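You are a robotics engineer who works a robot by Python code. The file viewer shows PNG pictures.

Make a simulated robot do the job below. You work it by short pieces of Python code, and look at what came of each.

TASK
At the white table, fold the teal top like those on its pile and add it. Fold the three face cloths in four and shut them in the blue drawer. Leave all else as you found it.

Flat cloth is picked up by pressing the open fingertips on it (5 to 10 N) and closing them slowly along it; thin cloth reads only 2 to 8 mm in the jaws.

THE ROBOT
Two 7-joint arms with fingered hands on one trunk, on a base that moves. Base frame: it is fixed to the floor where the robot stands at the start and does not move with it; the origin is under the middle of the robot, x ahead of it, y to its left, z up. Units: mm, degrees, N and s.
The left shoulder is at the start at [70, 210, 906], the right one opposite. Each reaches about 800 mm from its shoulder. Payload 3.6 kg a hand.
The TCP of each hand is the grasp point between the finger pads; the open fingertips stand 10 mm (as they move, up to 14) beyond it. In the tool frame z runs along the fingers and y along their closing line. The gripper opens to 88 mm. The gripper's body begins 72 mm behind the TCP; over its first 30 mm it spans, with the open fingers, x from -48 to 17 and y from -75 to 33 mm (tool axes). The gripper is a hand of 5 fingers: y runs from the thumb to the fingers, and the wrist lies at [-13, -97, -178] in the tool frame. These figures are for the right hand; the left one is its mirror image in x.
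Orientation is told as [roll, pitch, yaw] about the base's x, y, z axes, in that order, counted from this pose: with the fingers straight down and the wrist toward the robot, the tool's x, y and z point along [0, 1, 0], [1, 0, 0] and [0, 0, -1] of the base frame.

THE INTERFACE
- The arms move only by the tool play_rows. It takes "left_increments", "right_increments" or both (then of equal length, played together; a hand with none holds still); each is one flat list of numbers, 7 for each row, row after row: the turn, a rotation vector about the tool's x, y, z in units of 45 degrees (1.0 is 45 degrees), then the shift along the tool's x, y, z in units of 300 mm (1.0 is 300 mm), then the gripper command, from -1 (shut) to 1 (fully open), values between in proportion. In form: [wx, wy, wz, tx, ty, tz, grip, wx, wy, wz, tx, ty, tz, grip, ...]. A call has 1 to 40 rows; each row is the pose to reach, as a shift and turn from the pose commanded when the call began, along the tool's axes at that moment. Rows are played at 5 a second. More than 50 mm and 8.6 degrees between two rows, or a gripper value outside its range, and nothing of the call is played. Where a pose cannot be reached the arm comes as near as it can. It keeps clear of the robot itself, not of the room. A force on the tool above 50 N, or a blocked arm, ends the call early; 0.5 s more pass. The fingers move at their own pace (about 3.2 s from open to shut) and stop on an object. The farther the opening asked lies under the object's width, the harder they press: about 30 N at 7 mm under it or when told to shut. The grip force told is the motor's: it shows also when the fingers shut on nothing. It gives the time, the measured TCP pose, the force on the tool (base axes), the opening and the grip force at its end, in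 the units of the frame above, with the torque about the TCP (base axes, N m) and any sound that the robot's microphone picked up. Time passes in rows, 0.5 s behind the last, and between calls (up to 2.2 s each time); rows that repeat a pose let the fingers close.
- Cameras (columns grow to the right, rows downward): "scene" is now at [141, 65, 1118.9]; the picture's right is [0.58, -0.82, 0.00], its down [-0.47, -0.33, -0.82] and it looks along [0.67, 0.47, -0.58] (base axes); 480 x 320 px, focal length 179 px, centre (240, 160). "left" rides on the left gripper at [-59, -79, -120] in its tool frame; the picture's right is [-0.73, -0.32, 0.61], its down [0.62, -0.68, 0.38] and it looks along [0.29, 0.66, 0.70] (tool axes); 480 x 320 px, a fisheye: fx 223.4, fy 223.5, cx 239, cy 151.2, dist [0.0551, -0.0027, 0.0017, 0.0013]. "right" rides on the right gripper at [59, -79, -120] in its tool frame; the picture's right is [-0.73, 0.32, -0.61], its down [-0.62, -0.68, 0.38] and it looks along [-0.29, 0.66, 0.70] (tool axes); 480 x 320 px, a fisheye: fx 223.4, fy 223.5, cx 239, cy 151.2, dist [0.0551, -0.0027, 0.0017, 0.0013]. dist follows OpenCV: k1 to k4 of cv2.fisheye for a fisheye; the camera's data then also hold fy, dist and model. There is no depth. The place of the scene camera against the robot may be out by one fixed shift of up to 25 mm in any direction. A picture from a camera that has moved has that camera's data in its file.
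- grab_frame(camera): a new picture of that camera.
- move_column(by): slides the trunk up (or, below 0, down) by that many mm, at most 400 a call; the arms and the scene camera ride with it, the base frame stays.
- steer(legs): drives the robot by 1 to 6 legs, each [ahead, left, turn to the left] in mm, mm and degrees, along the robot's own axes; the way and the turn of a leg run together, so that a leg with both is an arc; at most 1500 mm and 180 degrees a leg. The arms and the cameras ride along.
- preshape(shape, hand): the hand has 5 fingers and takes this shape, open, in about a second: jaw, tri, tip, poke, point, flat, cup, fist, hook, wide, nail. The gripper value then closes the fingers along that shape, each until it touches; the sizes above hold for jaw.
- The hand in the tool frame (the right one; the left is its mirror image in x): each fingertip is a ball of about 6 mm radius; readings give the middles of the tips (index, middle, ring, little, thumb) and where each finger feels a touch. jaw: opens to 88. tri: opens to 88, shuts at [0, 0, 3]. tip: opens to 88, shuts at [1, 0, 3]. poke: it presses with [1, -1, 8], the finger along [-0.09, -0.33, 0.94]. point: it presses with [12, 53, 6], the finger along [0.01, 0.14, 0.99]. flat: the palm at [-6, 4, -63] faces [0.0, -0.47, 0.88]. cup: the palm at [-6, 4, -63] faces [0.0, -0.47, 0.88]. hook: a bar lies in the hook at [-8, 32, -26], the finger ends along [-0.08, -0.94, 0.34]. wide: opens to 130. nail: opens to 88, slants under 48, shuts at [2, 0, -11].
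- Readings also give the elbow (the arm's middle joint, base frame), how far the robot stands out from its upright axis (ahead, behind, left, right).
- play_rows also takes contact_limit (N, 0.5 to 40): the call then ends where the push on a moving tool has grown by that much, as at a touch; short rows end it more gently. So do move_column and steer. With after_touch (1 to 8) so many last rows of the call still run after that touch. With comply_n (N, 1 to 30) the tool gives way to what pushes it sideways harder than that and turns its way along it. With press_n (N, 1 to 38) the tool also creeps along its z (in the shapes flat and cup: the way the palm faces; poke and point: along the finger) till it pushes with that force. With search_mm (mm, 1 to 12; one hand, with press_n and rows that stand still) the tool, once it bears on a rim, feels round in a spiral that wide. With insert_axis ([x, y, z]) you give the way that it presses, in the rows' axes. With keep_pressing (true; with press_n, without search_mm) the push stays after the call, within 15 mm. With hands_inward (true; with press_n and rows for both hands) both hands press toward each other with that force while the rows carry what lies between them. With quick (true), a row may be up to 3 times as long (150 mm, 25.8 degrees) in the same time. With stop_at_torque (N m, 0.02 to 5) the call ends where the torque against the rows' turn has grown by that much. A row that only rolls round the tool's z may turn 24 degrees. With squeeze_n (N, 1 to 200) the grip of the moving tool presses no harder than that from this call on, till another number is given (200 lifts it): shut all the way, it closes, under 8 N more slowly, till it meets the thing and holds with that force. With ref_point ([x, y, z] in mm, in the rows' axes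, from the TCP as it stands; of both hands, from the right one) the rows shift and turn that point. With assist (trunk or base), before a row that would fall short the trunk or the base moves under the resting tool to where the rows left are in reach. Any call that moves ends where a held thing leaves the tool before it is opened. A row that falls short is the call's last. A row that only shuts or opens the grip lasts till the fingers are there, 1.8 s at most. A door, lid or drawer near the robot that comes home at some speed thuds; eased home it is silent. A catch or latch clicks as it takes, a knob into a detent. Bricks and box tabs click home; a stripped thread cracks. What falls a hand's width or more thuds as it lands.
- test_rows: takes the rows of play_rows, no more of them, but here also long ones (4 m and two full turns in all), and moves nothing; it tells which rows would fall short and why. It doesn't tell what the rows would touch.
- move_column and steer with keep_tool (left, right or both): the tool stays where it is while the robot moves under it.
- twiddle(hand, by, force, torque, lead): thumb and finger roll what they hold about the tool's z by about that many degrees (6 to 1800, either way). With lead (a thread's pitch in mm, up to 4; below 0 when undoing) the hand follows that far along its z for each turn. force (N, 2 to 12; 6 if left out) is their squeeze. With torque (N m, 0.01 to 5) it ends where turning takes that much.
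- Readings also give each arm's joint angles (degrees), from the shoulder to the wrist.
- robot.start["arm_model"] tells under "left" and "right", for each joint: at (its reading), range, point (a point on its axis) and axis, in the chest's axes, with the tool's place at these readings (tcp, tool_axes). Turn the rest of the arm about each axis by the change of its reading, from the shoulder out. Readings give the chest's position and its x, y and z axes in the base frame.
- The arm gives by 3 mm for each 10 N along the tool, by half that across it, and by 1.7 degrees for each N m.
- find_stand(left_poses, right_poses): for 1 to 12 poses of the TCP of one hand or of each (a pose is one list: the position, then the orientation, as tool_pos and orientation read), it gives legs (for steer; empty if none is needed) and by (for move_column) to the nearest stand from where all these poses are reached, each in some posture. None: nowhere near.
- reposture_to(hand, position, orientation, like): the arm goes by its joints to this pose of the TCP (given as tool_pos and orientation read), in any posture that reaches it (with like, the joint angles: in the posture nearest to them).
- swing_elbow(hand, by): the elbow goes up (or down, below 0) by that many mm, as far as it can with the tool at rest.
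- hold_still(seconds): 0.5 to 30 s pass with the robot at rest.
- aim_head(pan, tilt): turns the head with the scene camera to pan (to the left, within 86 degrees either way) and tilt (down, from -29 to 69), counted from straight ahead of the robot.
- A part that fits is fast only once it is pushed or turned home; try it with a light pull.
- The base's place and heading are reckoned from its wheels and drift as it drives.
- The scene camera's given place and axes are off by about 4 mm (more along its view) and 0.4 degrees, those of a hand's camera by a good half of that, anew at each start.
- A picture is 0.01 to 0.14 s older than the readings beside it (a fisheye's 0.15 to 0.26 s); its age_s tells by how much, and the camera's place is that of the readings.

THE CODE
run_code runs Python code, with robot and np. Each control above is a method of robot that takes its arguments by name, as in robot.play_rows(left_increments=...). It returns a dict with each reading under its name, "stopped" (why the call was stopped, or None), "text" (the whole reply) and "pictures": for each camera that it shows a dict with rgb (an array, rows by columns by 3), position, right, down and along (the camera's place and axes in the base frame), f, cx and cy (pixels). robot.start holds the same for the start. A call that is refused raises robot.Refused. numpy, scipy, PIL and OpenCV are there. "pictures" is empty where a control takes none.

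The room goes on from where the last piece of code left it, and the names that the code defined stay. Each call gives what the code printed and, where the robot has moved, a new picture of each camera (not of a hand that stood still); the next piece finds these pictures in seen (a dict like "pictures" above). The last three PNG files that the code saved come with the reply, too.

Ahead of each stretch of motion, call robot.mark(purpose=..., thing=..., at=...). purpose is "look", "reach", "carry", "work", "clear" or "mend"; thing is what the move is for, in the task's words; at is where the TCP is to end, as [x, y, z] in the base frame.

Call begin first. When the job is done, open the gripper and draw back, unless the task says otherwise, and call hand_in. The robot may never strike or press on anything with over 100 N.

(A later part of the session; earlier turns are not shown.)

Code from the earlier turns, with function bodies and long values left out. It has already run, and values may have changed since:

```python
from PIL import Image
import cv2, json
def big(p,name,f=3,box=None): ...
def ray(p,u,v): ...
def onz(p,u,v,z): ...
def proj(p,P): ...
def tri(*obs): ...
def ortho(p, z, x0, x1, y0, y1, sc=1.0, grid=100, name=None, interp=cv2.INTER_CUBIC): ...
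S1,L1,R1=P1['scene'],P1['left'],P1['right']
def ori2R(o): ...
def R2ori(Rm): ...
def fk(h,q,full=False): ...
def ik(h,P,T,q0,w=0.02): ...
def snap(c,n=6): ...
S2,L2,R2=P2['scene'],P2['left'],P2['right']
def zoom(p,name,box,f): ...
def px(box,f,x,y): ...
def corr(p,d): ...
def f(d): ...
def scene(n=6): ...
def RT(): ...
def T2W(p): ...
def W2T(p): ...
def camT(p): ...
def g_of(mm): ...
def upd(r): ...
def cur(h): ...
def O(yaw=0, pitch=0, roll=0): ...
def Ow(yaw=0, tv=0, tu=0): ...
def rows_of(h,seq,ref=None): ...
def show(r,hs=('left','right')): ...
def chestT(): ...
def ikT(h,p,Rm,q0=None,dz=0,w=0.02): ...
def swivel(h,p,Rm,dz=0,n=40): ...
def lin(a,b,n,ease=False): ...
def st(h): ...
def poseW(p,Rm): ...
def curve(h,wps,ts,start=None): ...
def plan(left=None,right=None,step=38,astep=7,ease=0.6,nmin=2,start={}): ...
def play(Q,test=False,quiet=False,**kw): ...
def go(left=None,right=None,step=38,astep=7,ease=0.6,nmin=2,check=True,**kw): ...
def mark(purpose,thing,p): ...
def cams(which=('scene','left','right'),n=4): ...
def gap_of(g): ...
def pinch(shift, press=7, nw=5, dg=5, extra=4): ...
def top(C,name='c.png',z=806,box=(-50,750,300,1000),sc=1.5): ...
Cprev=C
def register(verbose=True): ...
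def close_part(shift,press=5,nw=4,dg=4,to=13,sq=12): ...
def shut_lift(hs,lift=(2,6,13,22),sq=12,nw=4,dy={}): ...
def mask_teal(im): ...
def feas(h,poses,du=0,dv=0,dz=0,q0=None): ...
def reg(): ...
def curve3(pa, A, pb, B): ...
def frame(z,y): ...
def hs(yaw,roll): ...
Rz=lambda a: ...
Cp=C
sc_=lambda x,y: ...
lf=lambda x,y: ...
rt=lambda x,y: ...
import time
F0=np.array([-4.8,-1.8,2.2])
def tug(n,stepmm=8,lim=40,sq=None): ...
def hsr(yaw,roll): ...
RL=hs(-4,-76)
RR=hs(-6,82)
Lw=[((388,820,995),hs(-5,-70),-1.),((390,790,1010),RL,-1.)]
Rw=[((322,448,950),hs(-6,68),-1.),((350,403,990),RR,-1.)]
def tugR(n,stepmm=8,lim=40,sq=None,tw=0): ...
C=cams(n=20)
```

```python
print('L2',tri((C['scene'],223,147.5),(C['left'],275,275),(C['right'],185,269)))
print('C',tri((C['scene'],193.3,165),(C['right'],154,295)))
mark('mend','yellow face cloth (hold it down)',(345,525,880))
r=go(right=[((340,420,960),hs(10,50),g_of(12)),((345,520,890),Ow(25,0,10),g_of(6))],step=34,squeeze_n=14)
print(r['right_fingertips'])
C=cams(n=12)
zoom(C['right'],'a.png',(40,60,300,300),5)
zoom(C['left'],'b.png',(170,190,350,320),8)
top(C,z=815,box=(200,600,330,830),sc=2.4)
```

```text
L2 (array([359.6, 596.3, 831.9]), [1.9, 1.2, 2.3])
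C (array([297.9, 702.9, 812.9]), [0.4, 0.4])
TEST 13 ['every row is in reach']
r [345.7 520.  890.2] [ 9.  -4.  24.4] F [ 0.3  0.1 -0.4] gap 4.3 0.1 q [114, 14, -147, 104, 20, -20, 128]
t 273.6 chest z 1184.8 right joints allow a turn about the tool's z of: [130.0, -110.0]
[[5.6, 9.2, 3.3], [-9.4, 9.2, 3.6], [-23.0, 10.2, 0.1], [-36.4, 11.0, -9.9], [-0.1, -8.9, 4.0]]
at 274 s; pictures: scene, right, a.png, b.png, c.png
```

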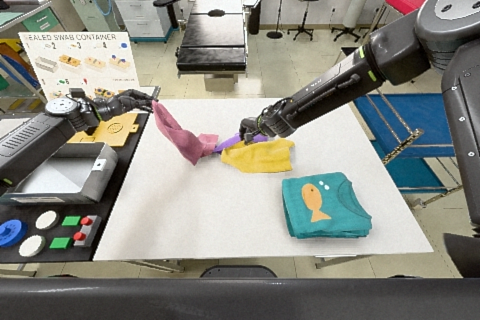

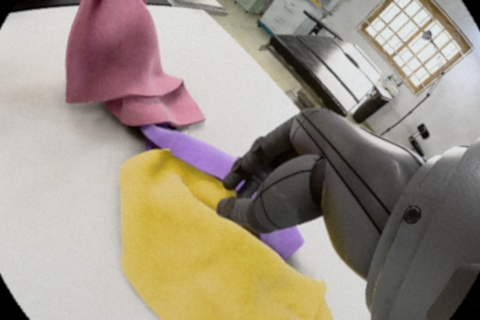

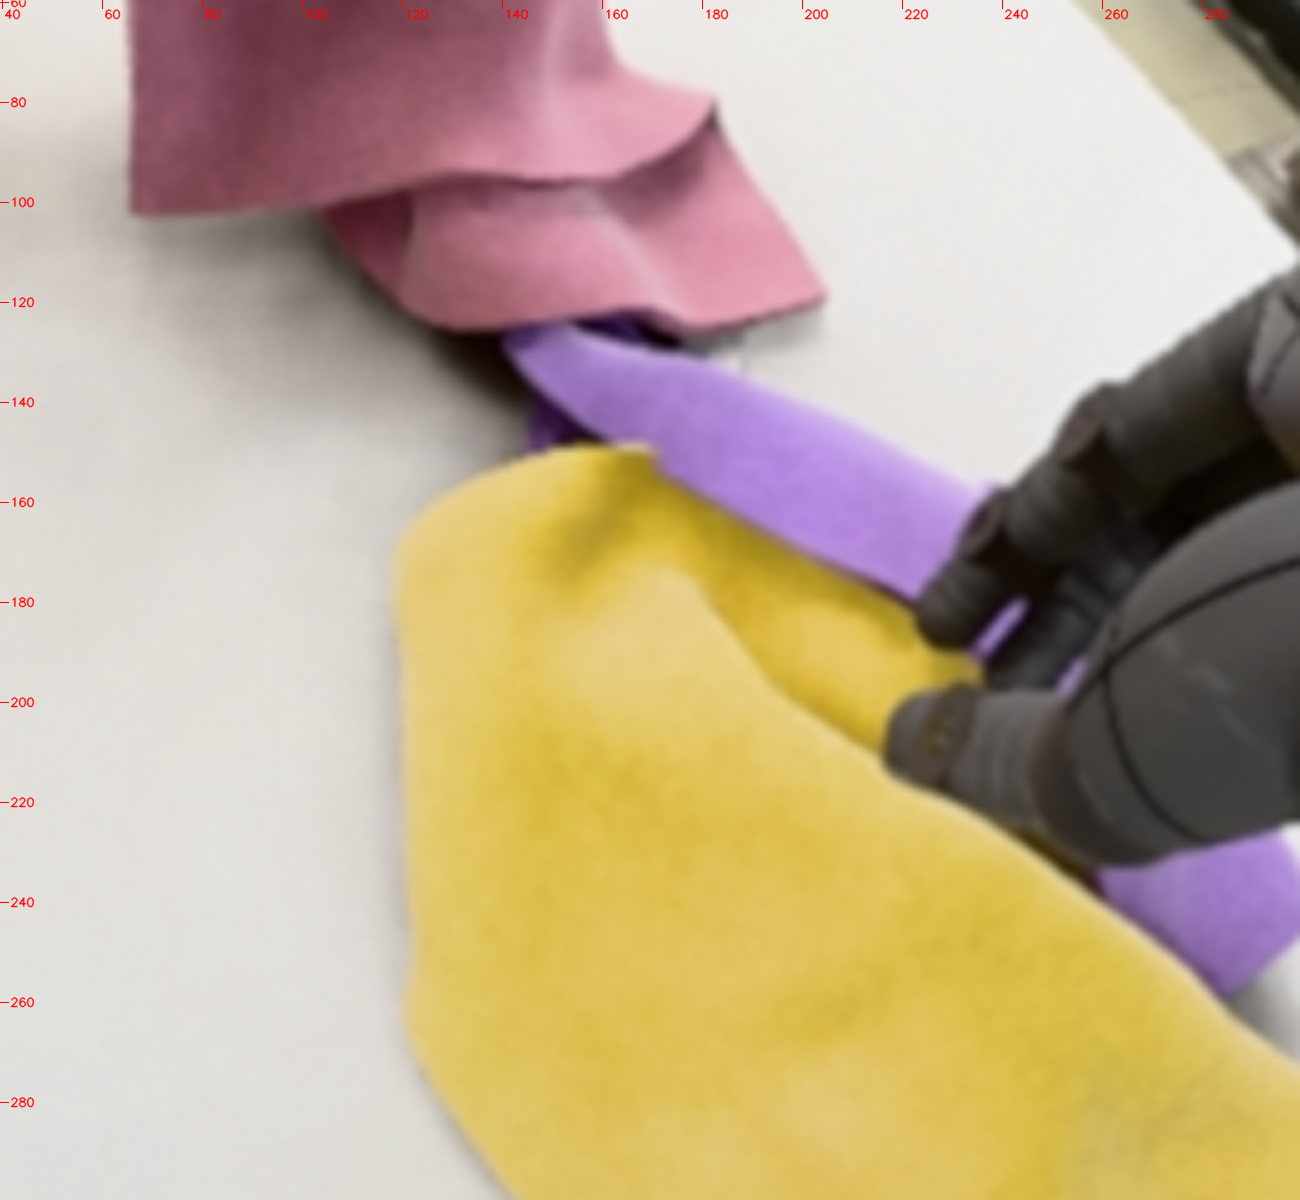

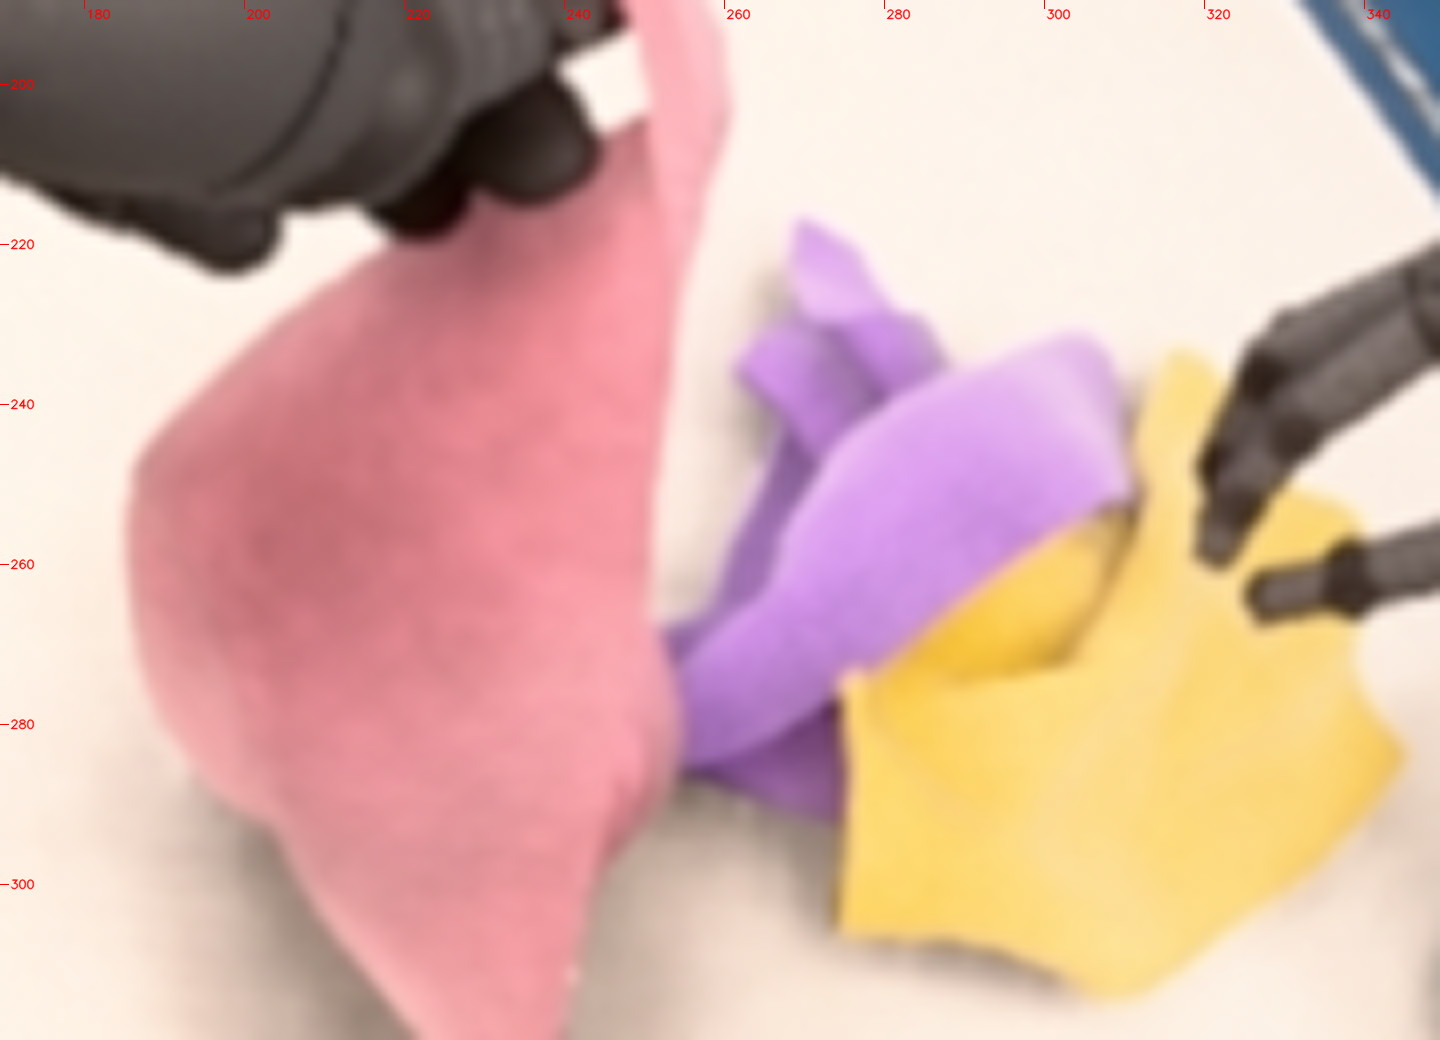

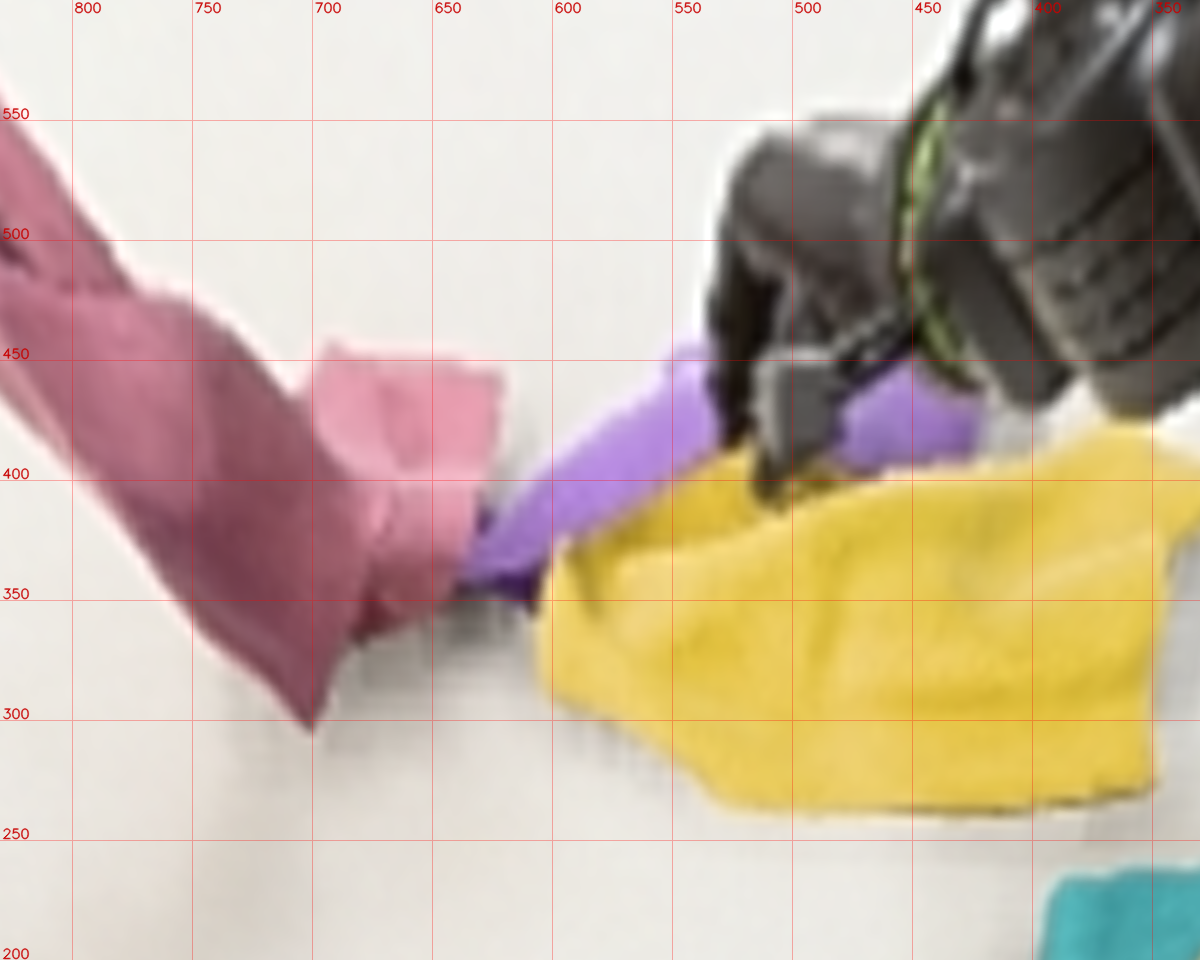

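```python
mark('mend','yellow face cloth (hold it down)',(298,522,815))
r=go(right=[((315,521,860),Ow(28,0,4),-1.),((298,522,826),Ow(30,0,0),-1.)],step=26,squeeze_n=14)
rows=[[0,0,0,0,0,0,-1.]]*8
r=upd(robot.play_rows(right_increments=[float(x) for q in rows for x in q],press_n=24,keep_pressing=True));show(r,['right'])
print(r['right_fingertips'])
mark('mend','pink face cloth (pull it free)',(405,815,1140))
r=go(left=[((395,785,1060),hs(-8,-60),-1.),((400,790,1110),hs(-12,-48),-1.)],step=16,contact_limit=20,squeeze_n=30);show(r,['right'])
print(r['left_fingertips'],r['right_fingertips'])
C=cams(n=6)
zoom(C['scene'],'a.png',(120,50,320,190),6)
zoom(C['right'],'c.png',(40,0,340,300),4);0
```

```text
TEST 4 ['every row is in reach']
r [298.1 522.5 826. ] [-0.1 -0.2 30.1] F [ 0.5  0.  -0.5] gap 0.0 14.4 q [103, 13, -143, 106, 25, -33, 110]
t 275.0 chest z 1185.0 right joints allow a turn about the tool's z of: [130.0, -130.0]
r [299.2 523.4 811.1] [-0.1 -0.9 30.1] F [ 1.  -0.7 23.5] gap 0.0 13.7 q [100, 14, -142, 104, 22, -34, 110]
t 276.8 chest z 1185.1 left_mean force: [-5.19, -2.71, 3.15] | right_mean force: [0.82, -0.44, 11.96] | right_still pressing with: 24 | right joints allow a turn about the tool's z of: [130.0, -130.0]
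[[2.6, 5.3, 3.6], [-8.0, 2.7, 1.8], [-23.1, -1.5, -0.3], [-36.4, -0.1, -10.0], [-1.3, 0.6, 2.4]]
TEST 7 ['every row is in reach']
l [ 400.9  789.  1109. ] [-48.    0.1 -11.9] F [-3.2 -2.   1.3] gap 0.0 30.3 q [70, 60, -55, 83, 114, -60, 20]
t 282.2 chest z 1185.1 right_still pressing with: 24 | left joints allow a turn about the tool's z of: [50.0, -90.0]
r [299.  523.5 811.1] [-0.1 -0.9 30.1] F [ 0.5  0.  22.6] gap 0.0 14.2 q [100, 14, -142, 104, 22, -34, 110]
t 282.2 chest z 1185.1 right_still pressing with: 24 | left joints allow a turn about the tool's z of: [50.0, -90.0]
[[-7.3, 7.9, 4.6], [7.8, -6.9, -2.5], [22.3, -0.7, -0.4], [35.3, -0.1, -9.5], [0.6, 6.7, -0.5]] [[2.6, 5.3, 3.6], [-8.0, 2.7, 1.8], [-23.1, -1.5, -0.3], [-36.4, -0.1, -10.0], [-1.3, 0.6, 2.4]]
at 282 s; pictures: scene, right, left, a.png, c.png
```

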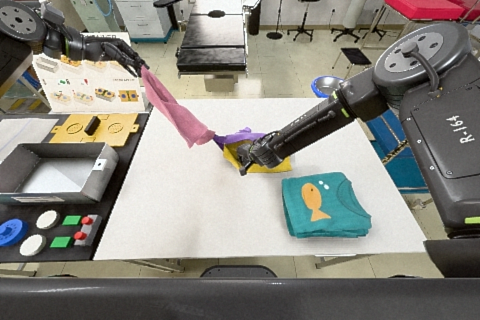

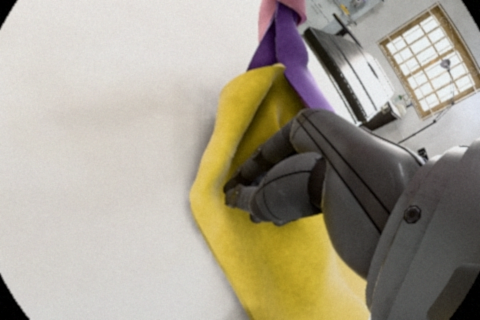

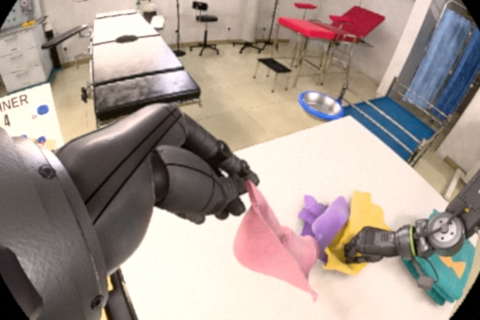

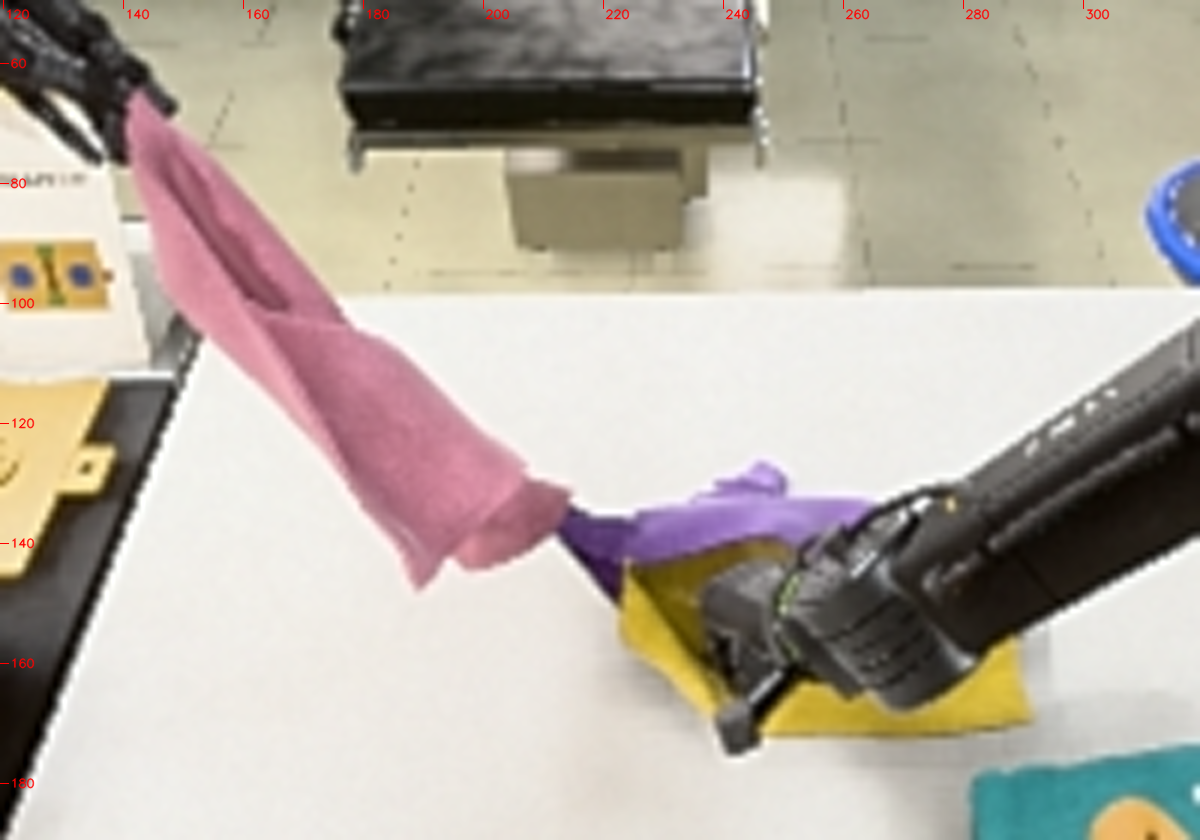

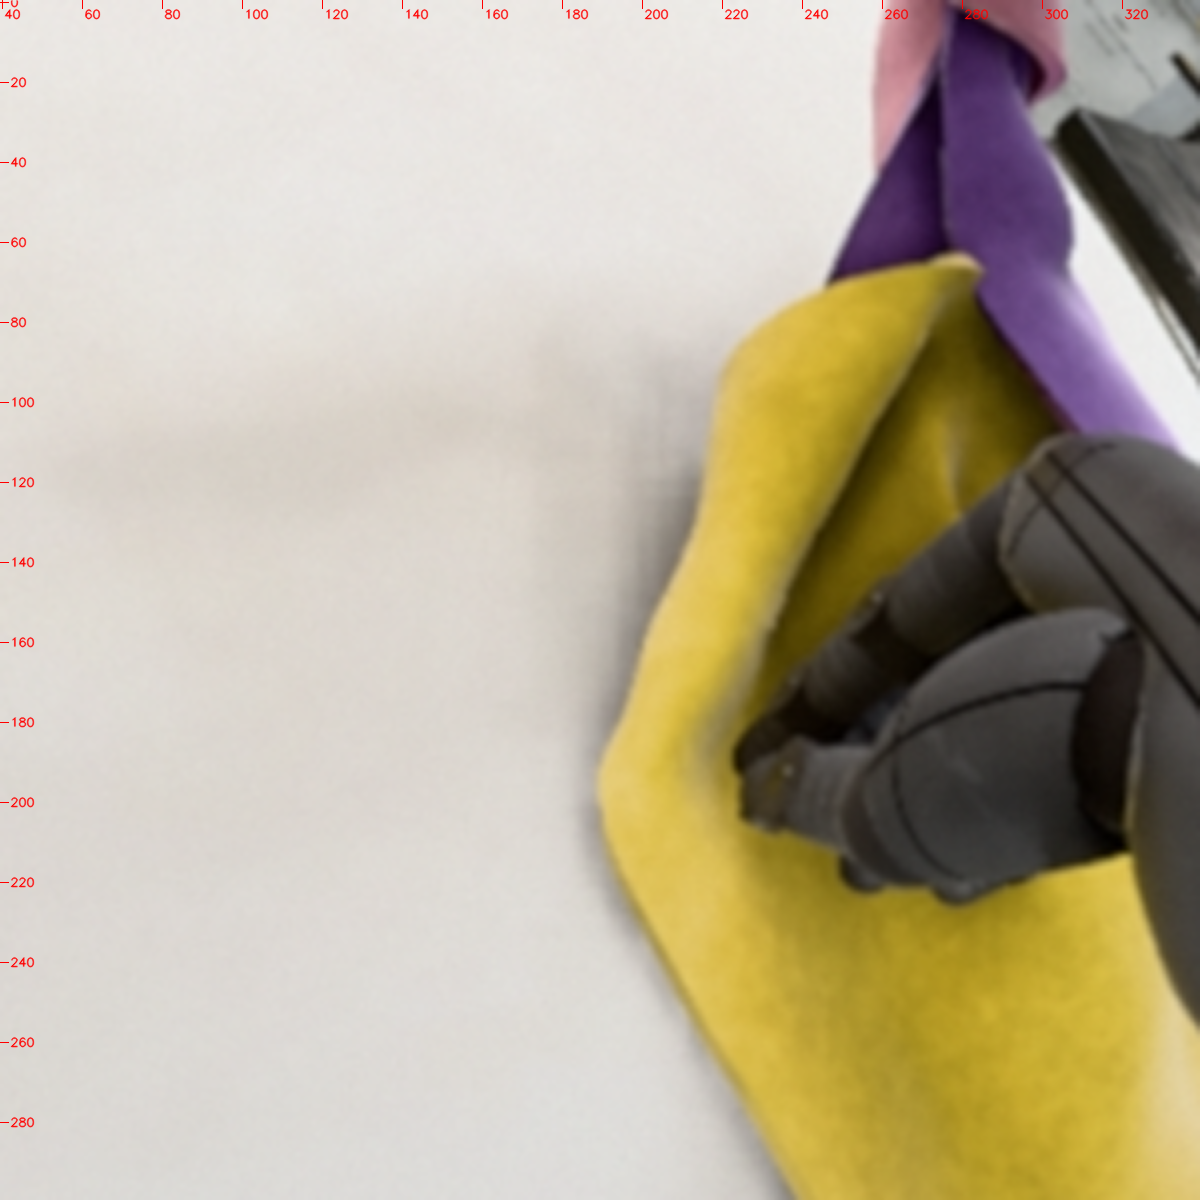

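```python
F0=np.array([-3.2,-1.7,1.8])
def tugL(n,stepmm=10,lim=43):
    last=0
    for i in range(n):
        pl,Rl=cur('left');pr,Rr=cur('right');d=(pl-pr)/np.linalg.norm(pl-pr)
        rows=[];st_=stepmm*(2.5 if last<3 else 1)
        for s in (st_/2,st_):
            t=Rl.T@(d*s)/300;rows+=[0,0,0,*t,-1.]
        r=upd(robot.play_rows(left_increments=[float(x) for x in rows]))
        Fl=np.array(r['left_wrist_force'])@RT()-F0;Fr=np.array(r['right_wrist_force'])@RT()
        t=-Fl@d
        print(i,cur('left')[0],'len',np.linalg.norm(cur('left')[0]-cur('right')[0]).round(0),'T',round(t,1),Fr.round(0),cur('right')[0],r['left_fingertips'][4],r['right_fingertips'][4],r['stopped'])
        if r['stopped'] or t<last-8 or t>lim: break
        last=t
tugL(14)
C=cams(n=6)
zoom(C['scene'],'a.png',(110,30,330,190),6)
zoom(C['left'],'b.png',(190,150,400,320),6)
zoom(C['right'],'c.png',(100,0,400,300),4);0
```

```text
0 [ 407.   805.1 1127. ] len 437.0 T 1.0 [ 0. -0. 22.] [299.  523.5 811.1] [0.6, 6.7, -0.5] [-1.3, 0.6, 2.4] None
1 [ 413.2  820.1 1144.2] len 460.0 T 5.6 [ 0.  1. 22.] [299.1 523.6 811.1] [0.6, 6.7, -0.5] [-1.3, 0.6, 2.4] None
2 [ 415.7  825.2 1149.9] len 468.0 T 8.1 [ 1.  2. 23.] [299.3 523.7 811.2] [0.6, 6.7, -0.5] [-1.3, 0.6, 2.4] None
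3 [ 418.1  830.9 1156.1] len 476.0 T 12.7 [ 1.  4. 23.] [299.5 524.4 811.3] [0.6, 6.7, -0.5] [-1.3, 0.6, 2.4] None
4 [ 420.5  836.6 1161. ] len 483.0 T 15.6 [ 2.  7. 23.] [299.7 525.5 811.5] [0.6, 6.7, -0.5] [-0.9, 1.0, 1.1] None
5 [ 422.6  842.7 1167. ] len 491.0 T 20.5 [ 4. 10. 24.] [300.2 526.5 812.2] [0.6, 6.7, -0.5] [-0.8, 2.6, 0.9] None
6 [ 424.9  848.1 1173.1] len 498.0 T 24.7 [ 4. 13. 26.] [300.8 527.4 813.2] [0.6, 6.7, -0.5] [0.1, 2.8, 1.1] None
7 [ 427.5  854.7 1181.4] len 509.0 T 21.7 [ 5. 12. 24.] [300.9 526.9 813.1] [0.6, 6.7, -0.5] [0.1, 2.8, 1.1] None
8 [ 429.6  860.6 1187.3] len 516.0 T 26.1 [ 5. 14. 27.] [301.1 527.5 814.7] [0.6, 6.7, -0.5] [-0.1, 3.7, 0.0] None
9 [ 432.5  870.7 1198.6] len 535.0 T 14.1 [ 3.  8. 23.] [300.4 525.6 812.3] [0.6, 6.7, -0.5] [-0.1, 3.7, 0.0] None
at 293 s; pictures: scene, left, a.png, b.png, c.png
```

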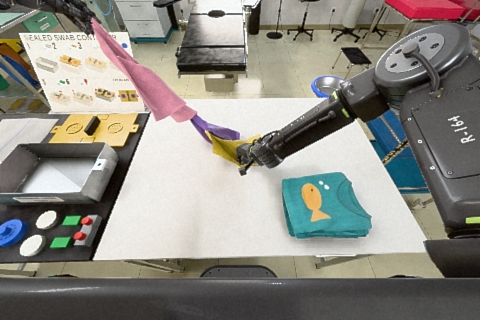

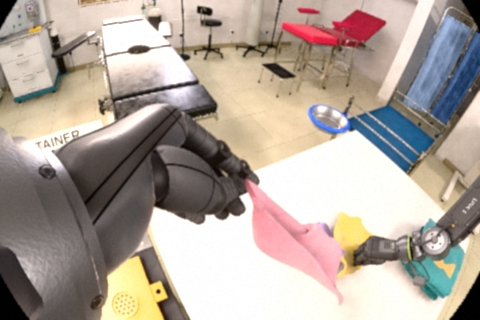

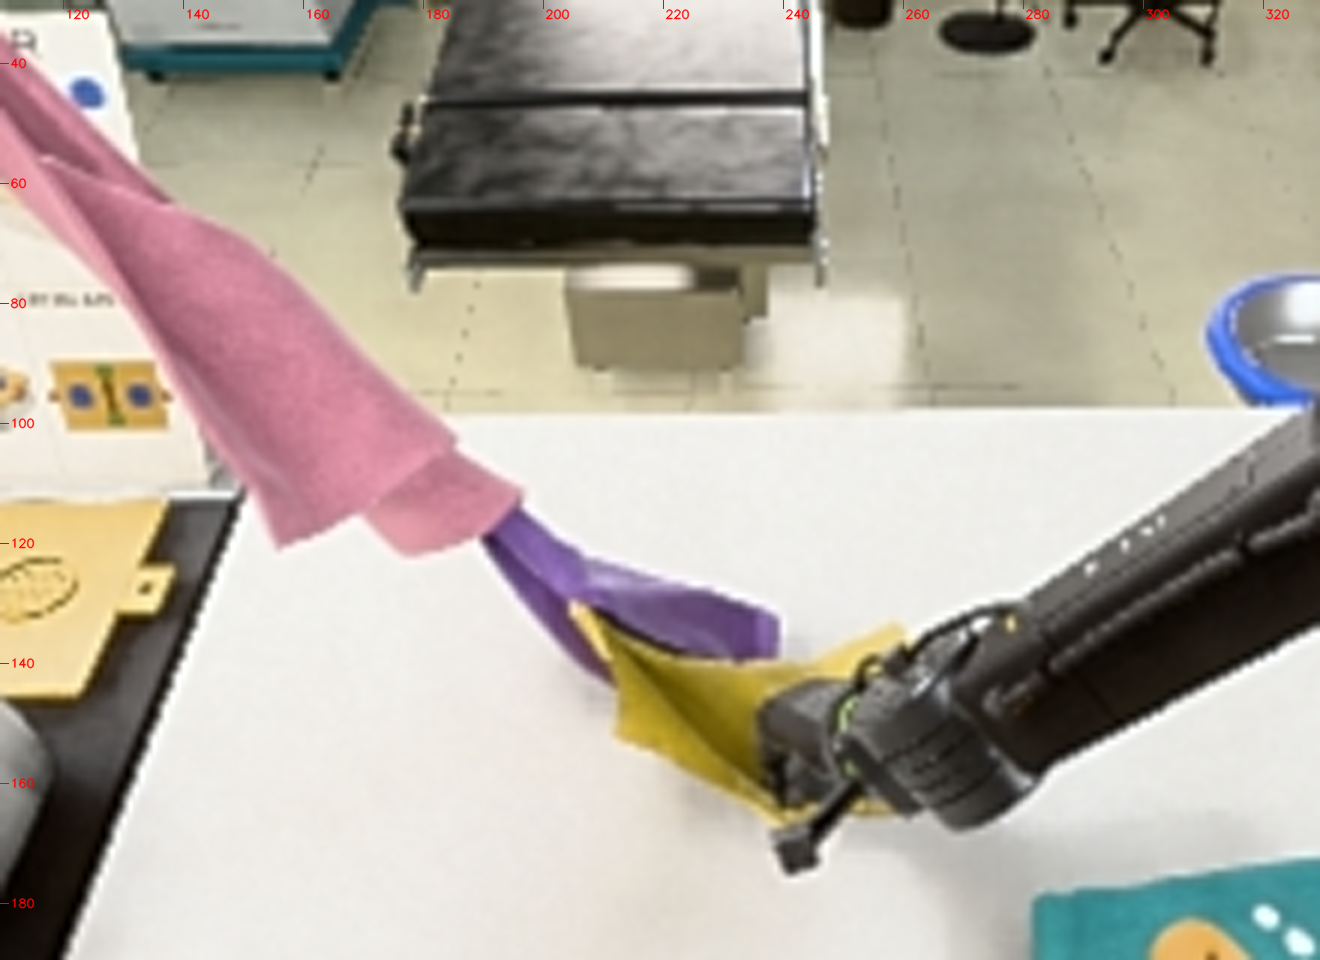

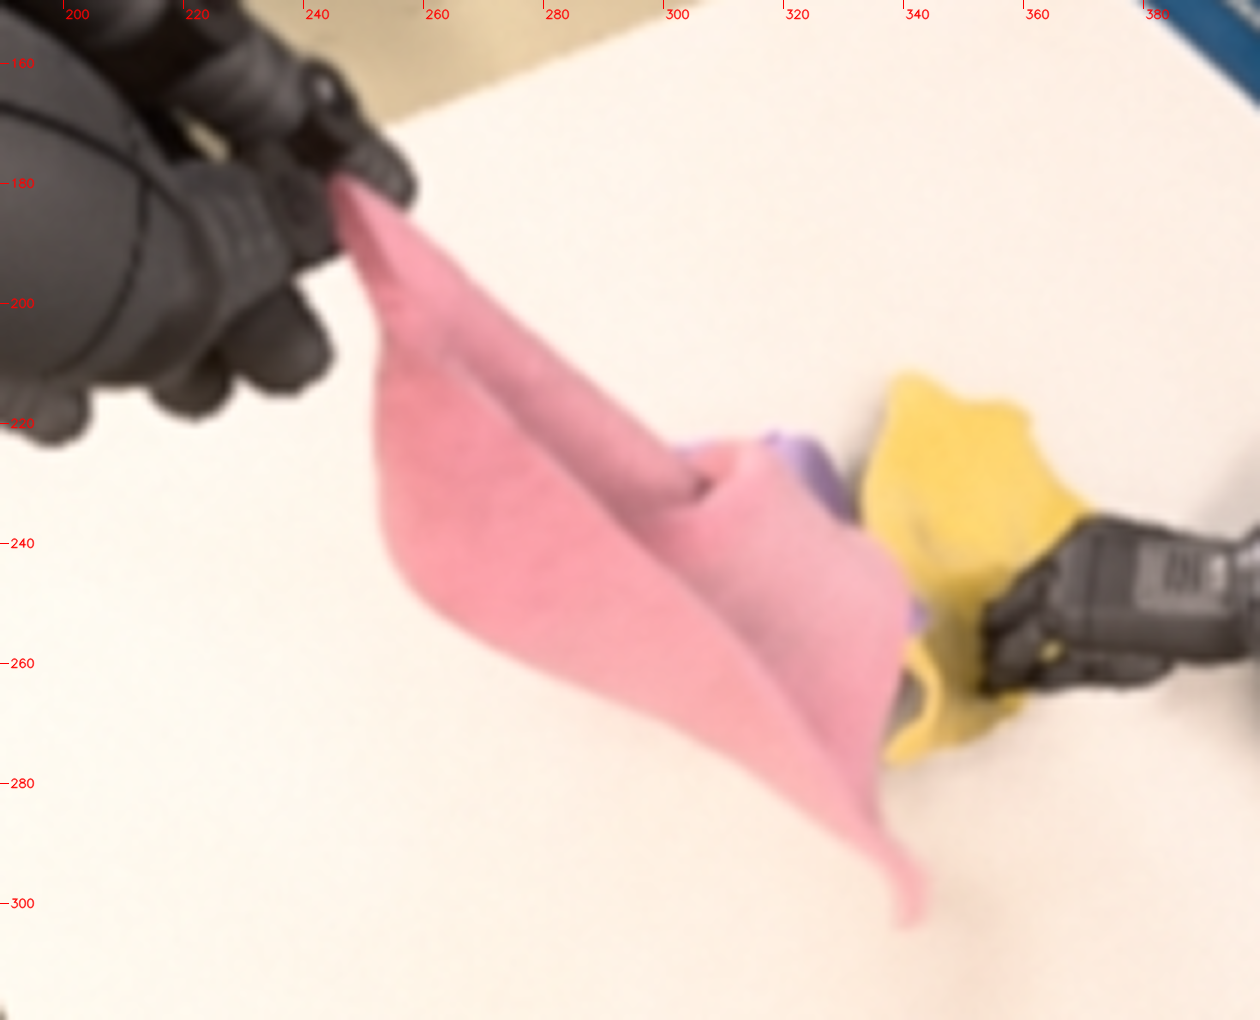

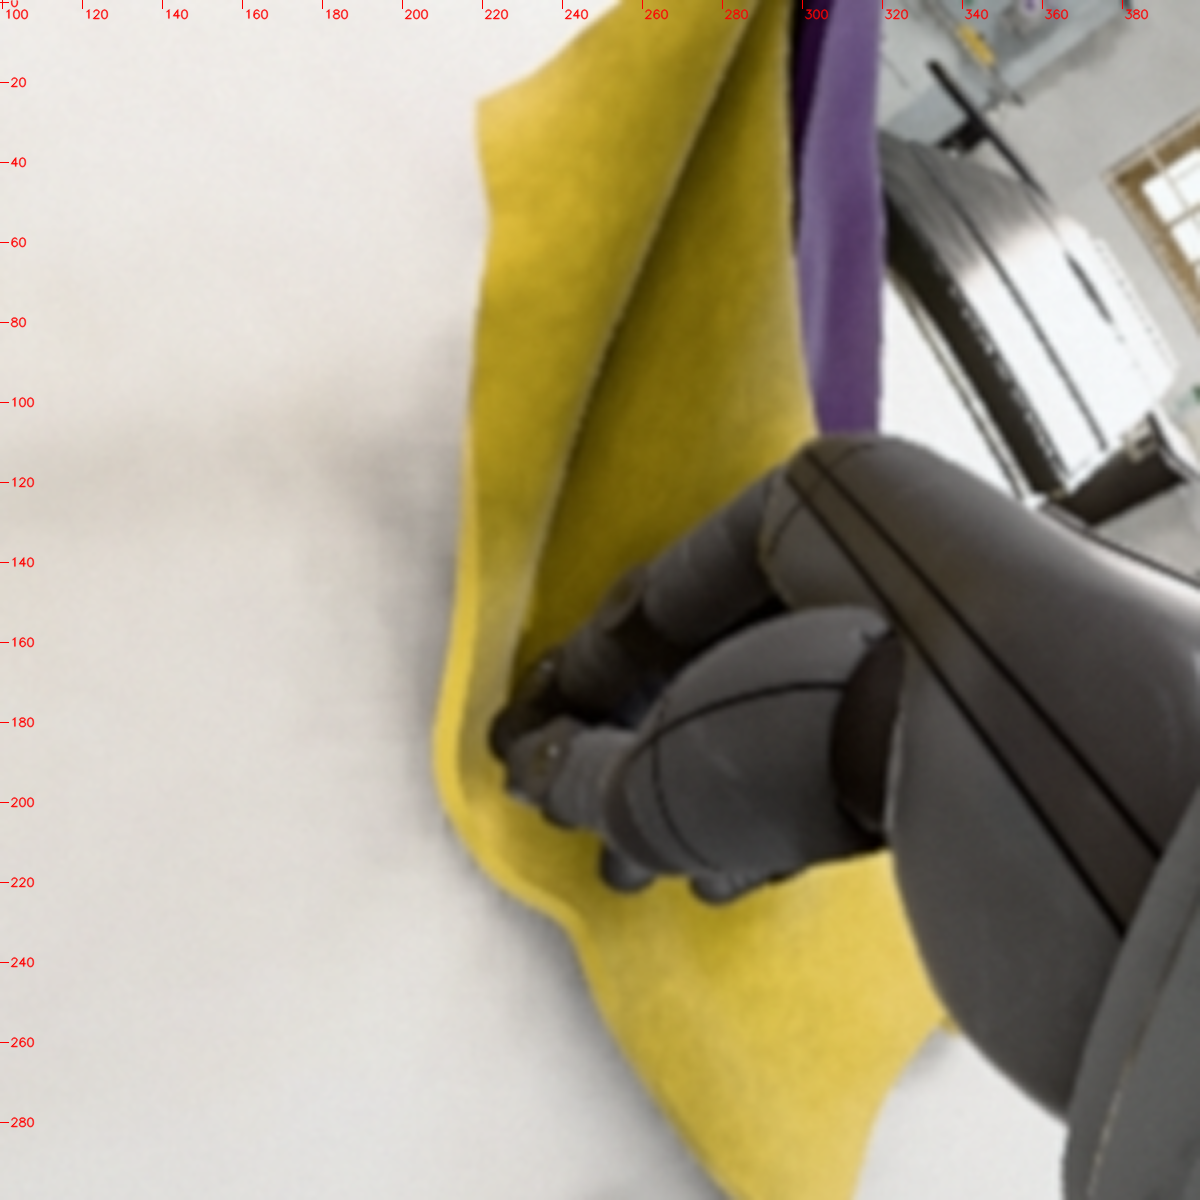

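```python
import os,glob
def ispic(x): return isinstance(x,dict) and 'rgb' in x
PICS={}
for k,v in list(globals().items()):
    if k=='PICS': continue
    if ispic(v): PICS[k]=v
    elif isinstance(v,dict):
        for k2,v2 in v.items():
            if ispic(v2): PICS[f'{k}[{k2}]']=v2
    elif isinstance(v,list):
        for i,v2 in enumerate(v[:30]):
            if ispic(v2): PICS[f'{k}[{i}]']=v2
for k,v in PICS.items(): print(k,np.round(v['position']),round(v['f']))
print([(f,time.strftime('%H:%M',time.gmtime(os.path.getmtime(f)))) for f in glob.glob('*.png')],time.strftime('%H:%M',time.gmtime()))
```

```text
seen[scene] [ 428.  741. 1364.] 179
seen[right] [678. 756. 931.] 223
seen[left] [ 789. 1176. 1324.] 223
P0[scene] [ 141.   65. 1119.] 179
P0[right] [ 389.  139. 1015.] 223
P0[left] [254. 401. 983.] 223
S [ 141.   65. 1119.] 179
L [254. 401. 983.] 223
R [ 389.  139. 1015.] 223
P1[scene] [ 142.   66. 1439.] 179
P1[left] [ 254.  402. 1303.] 223
P1[right] [ 390.  140. 1334.] 223
S1 [ 142.   66. 1439.] 179
L1 [ 254.  402. 1303.] 223
R1 [ 390.  140. 1334.] 223
P2[scene] [ 378.  814. 1404.] 179
P2[left] [ 447. 1224. 1304.] 223
P2[right] [ 611.  979. 1335.] 223
S2 [ 378.  814. 1404.] 179
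L2 [ 447. 1224. 1304.] 223
R2 [ 611.  979. 1335.] 223
S2c [ 364.  804. 1398.] 179
ST [-103.  624. 1398.] 179
C[scene] [ -65.  543. 1357.] 179
C[left] [ 366.  935. 1323.] 223
C[right] [201. 534. 931.] 223
Cb[left] [435. 737. 959.] 223
Cb[scene] [ -55.  621. 1357.] 179
Cprev[scene] [ -57.  621. 1357.] 179
Cprev[left] [188. 737. 909.] 223
Cprev[right] [267. 548. 985.] 223
Cp[scene] [ -64.  543. 1356.] 179
Cp[left] [ 220.  716. 1128.] 223
Cp[right] [ 245.  553. 1254.] 223
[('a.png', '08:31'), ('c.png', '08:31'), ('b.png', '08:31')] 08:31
at 293 s; pictures: none, as the robot has not moved
```

```python
def crop_around(p,X,rad,f):
    uv=proj(p,np.array(X,float));x0=int(max(0,uv[0]-rad));y0=int(max(0,uv[1]-rad*.7));x1=int(min(480,uv[0]+rad));y1=int(min(320,uv[1]+rad*.7))
    return zoom(p,None,(x0,y0,x1,y1),f)
Image.fromarray(crop_around(Cprev['scene'],(520,200,820),55,12)).save('a.png')
Image.fromarray(np.hstack([cv2.resize(Cp[k]['rgb'],None,fx=1.6,fy=1.6,interpolation=cv2.INTER_CUBIC) for k in ('scene','right')])).save('b.png')
Image.fromarray(crop_around(Cp['scene'],(470,350,880),75,9)).save('c.png')
```

```text
at 293 s; pictures: a.png, b.png, c.png
```

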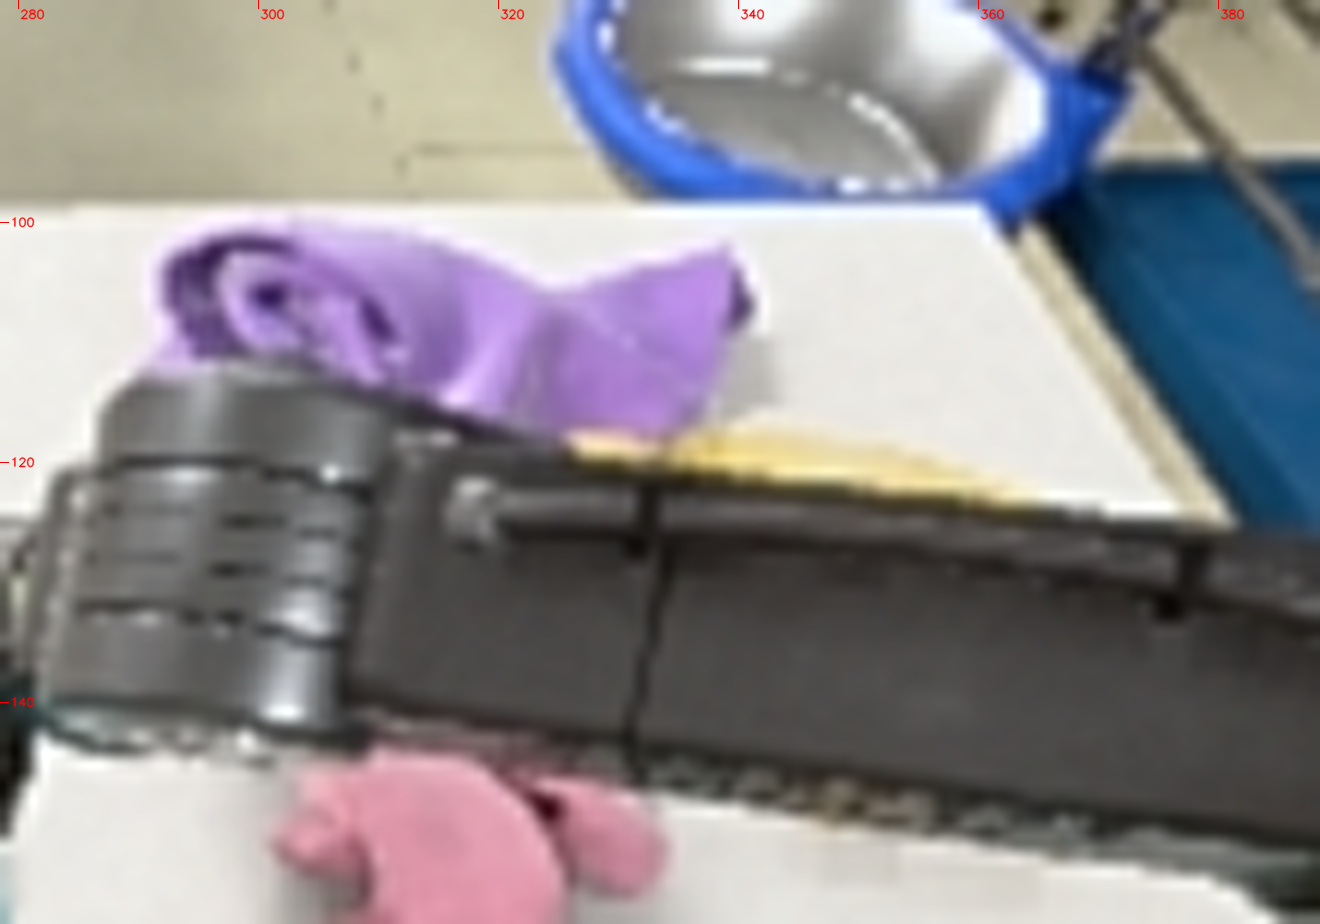

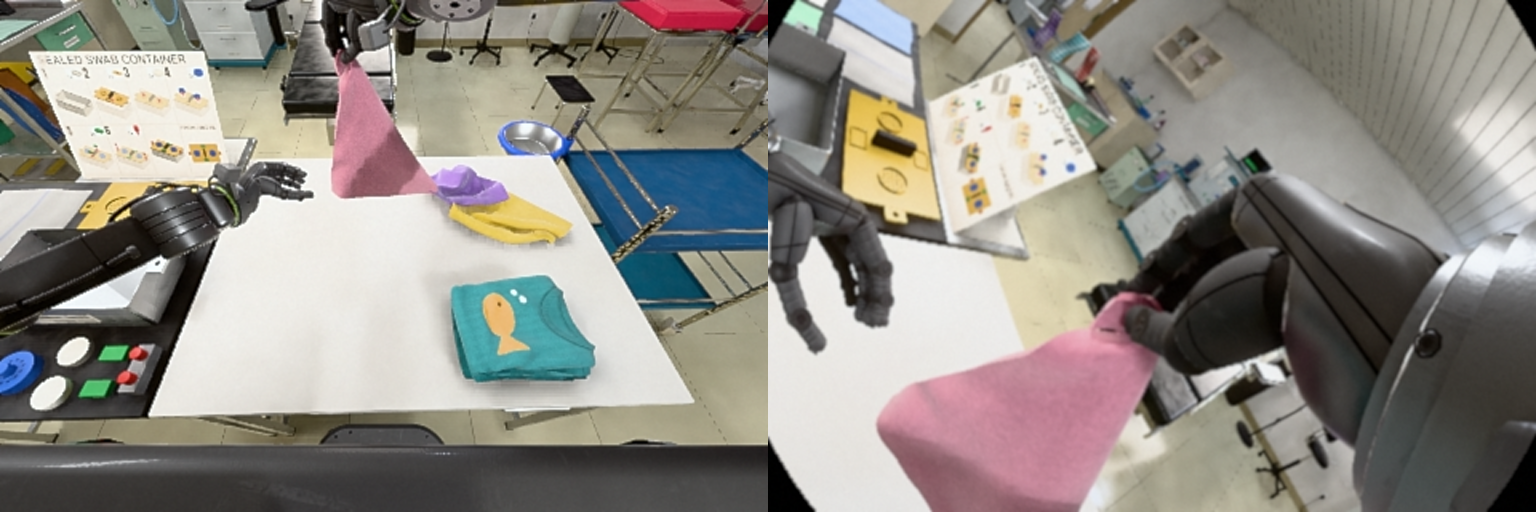

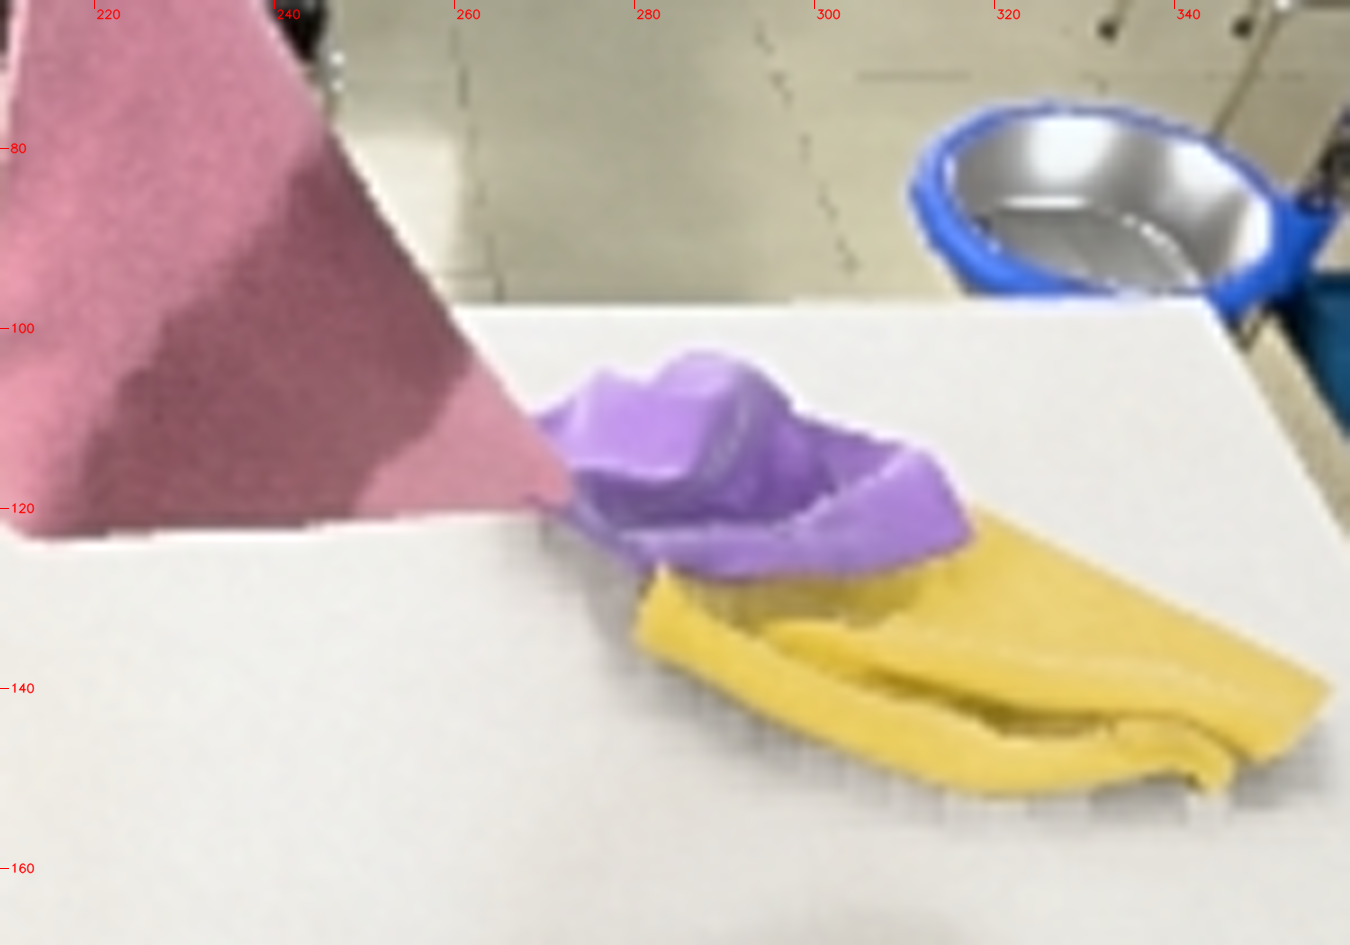

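```python
def heapbox(p):
    im=p['rgb'].astype(int);m=(im[...,2]>im[...,1]+40)&(im[...,0]>im[...,1]+15)&(im[...,2]>im[...,0]+10)
    ys,xs=np.nonzero(m);return (int(np.median(xs)),int(np.median(ys)),m.sum()) if m.sum()>5 else None
for k in ['S','S1','S2','R2','L2','R1','L1']: print(k,heapbox(globals()[k]))
x,y,_=heapbox(S2);zoom(S2,'a.png',(max(0,x-45),max(0,y-20),min(480,x+65),y+70),12)
x,y,_=heapbox(S1);zoom(S1,'b.png',(max(0,x-45),max(0,y-20),min(480,x+65),y+60),12)
x,y,_=heapbox(R2);zoom(R2,'c.png',(max(0,x-60),max(0,y-45),min(480,x+60),min(320,y+70)),10);0
```

```text
S (262, 92, np.int64(238))
S1 (261, 141, np.int64(176))
S2 (310, 110, np.int64(579))
R2 None
L2 None
R1 (145, 10, np.int64(486))
L1 (212, 86, np.int64(311))
Traceback (most recent call last):
  File "code104", line 7, in <module>
    x,y,_=heapbox(R2);zoom(R2,'c.png',(max(0,x-60),max(0,y-45),min(480,x+60),min(320,y+70)),10);0
    ^^^^^
TypeError: cannot unpack non-iterable NoneType object
at 293 s; pictures: a.png, b.png
```

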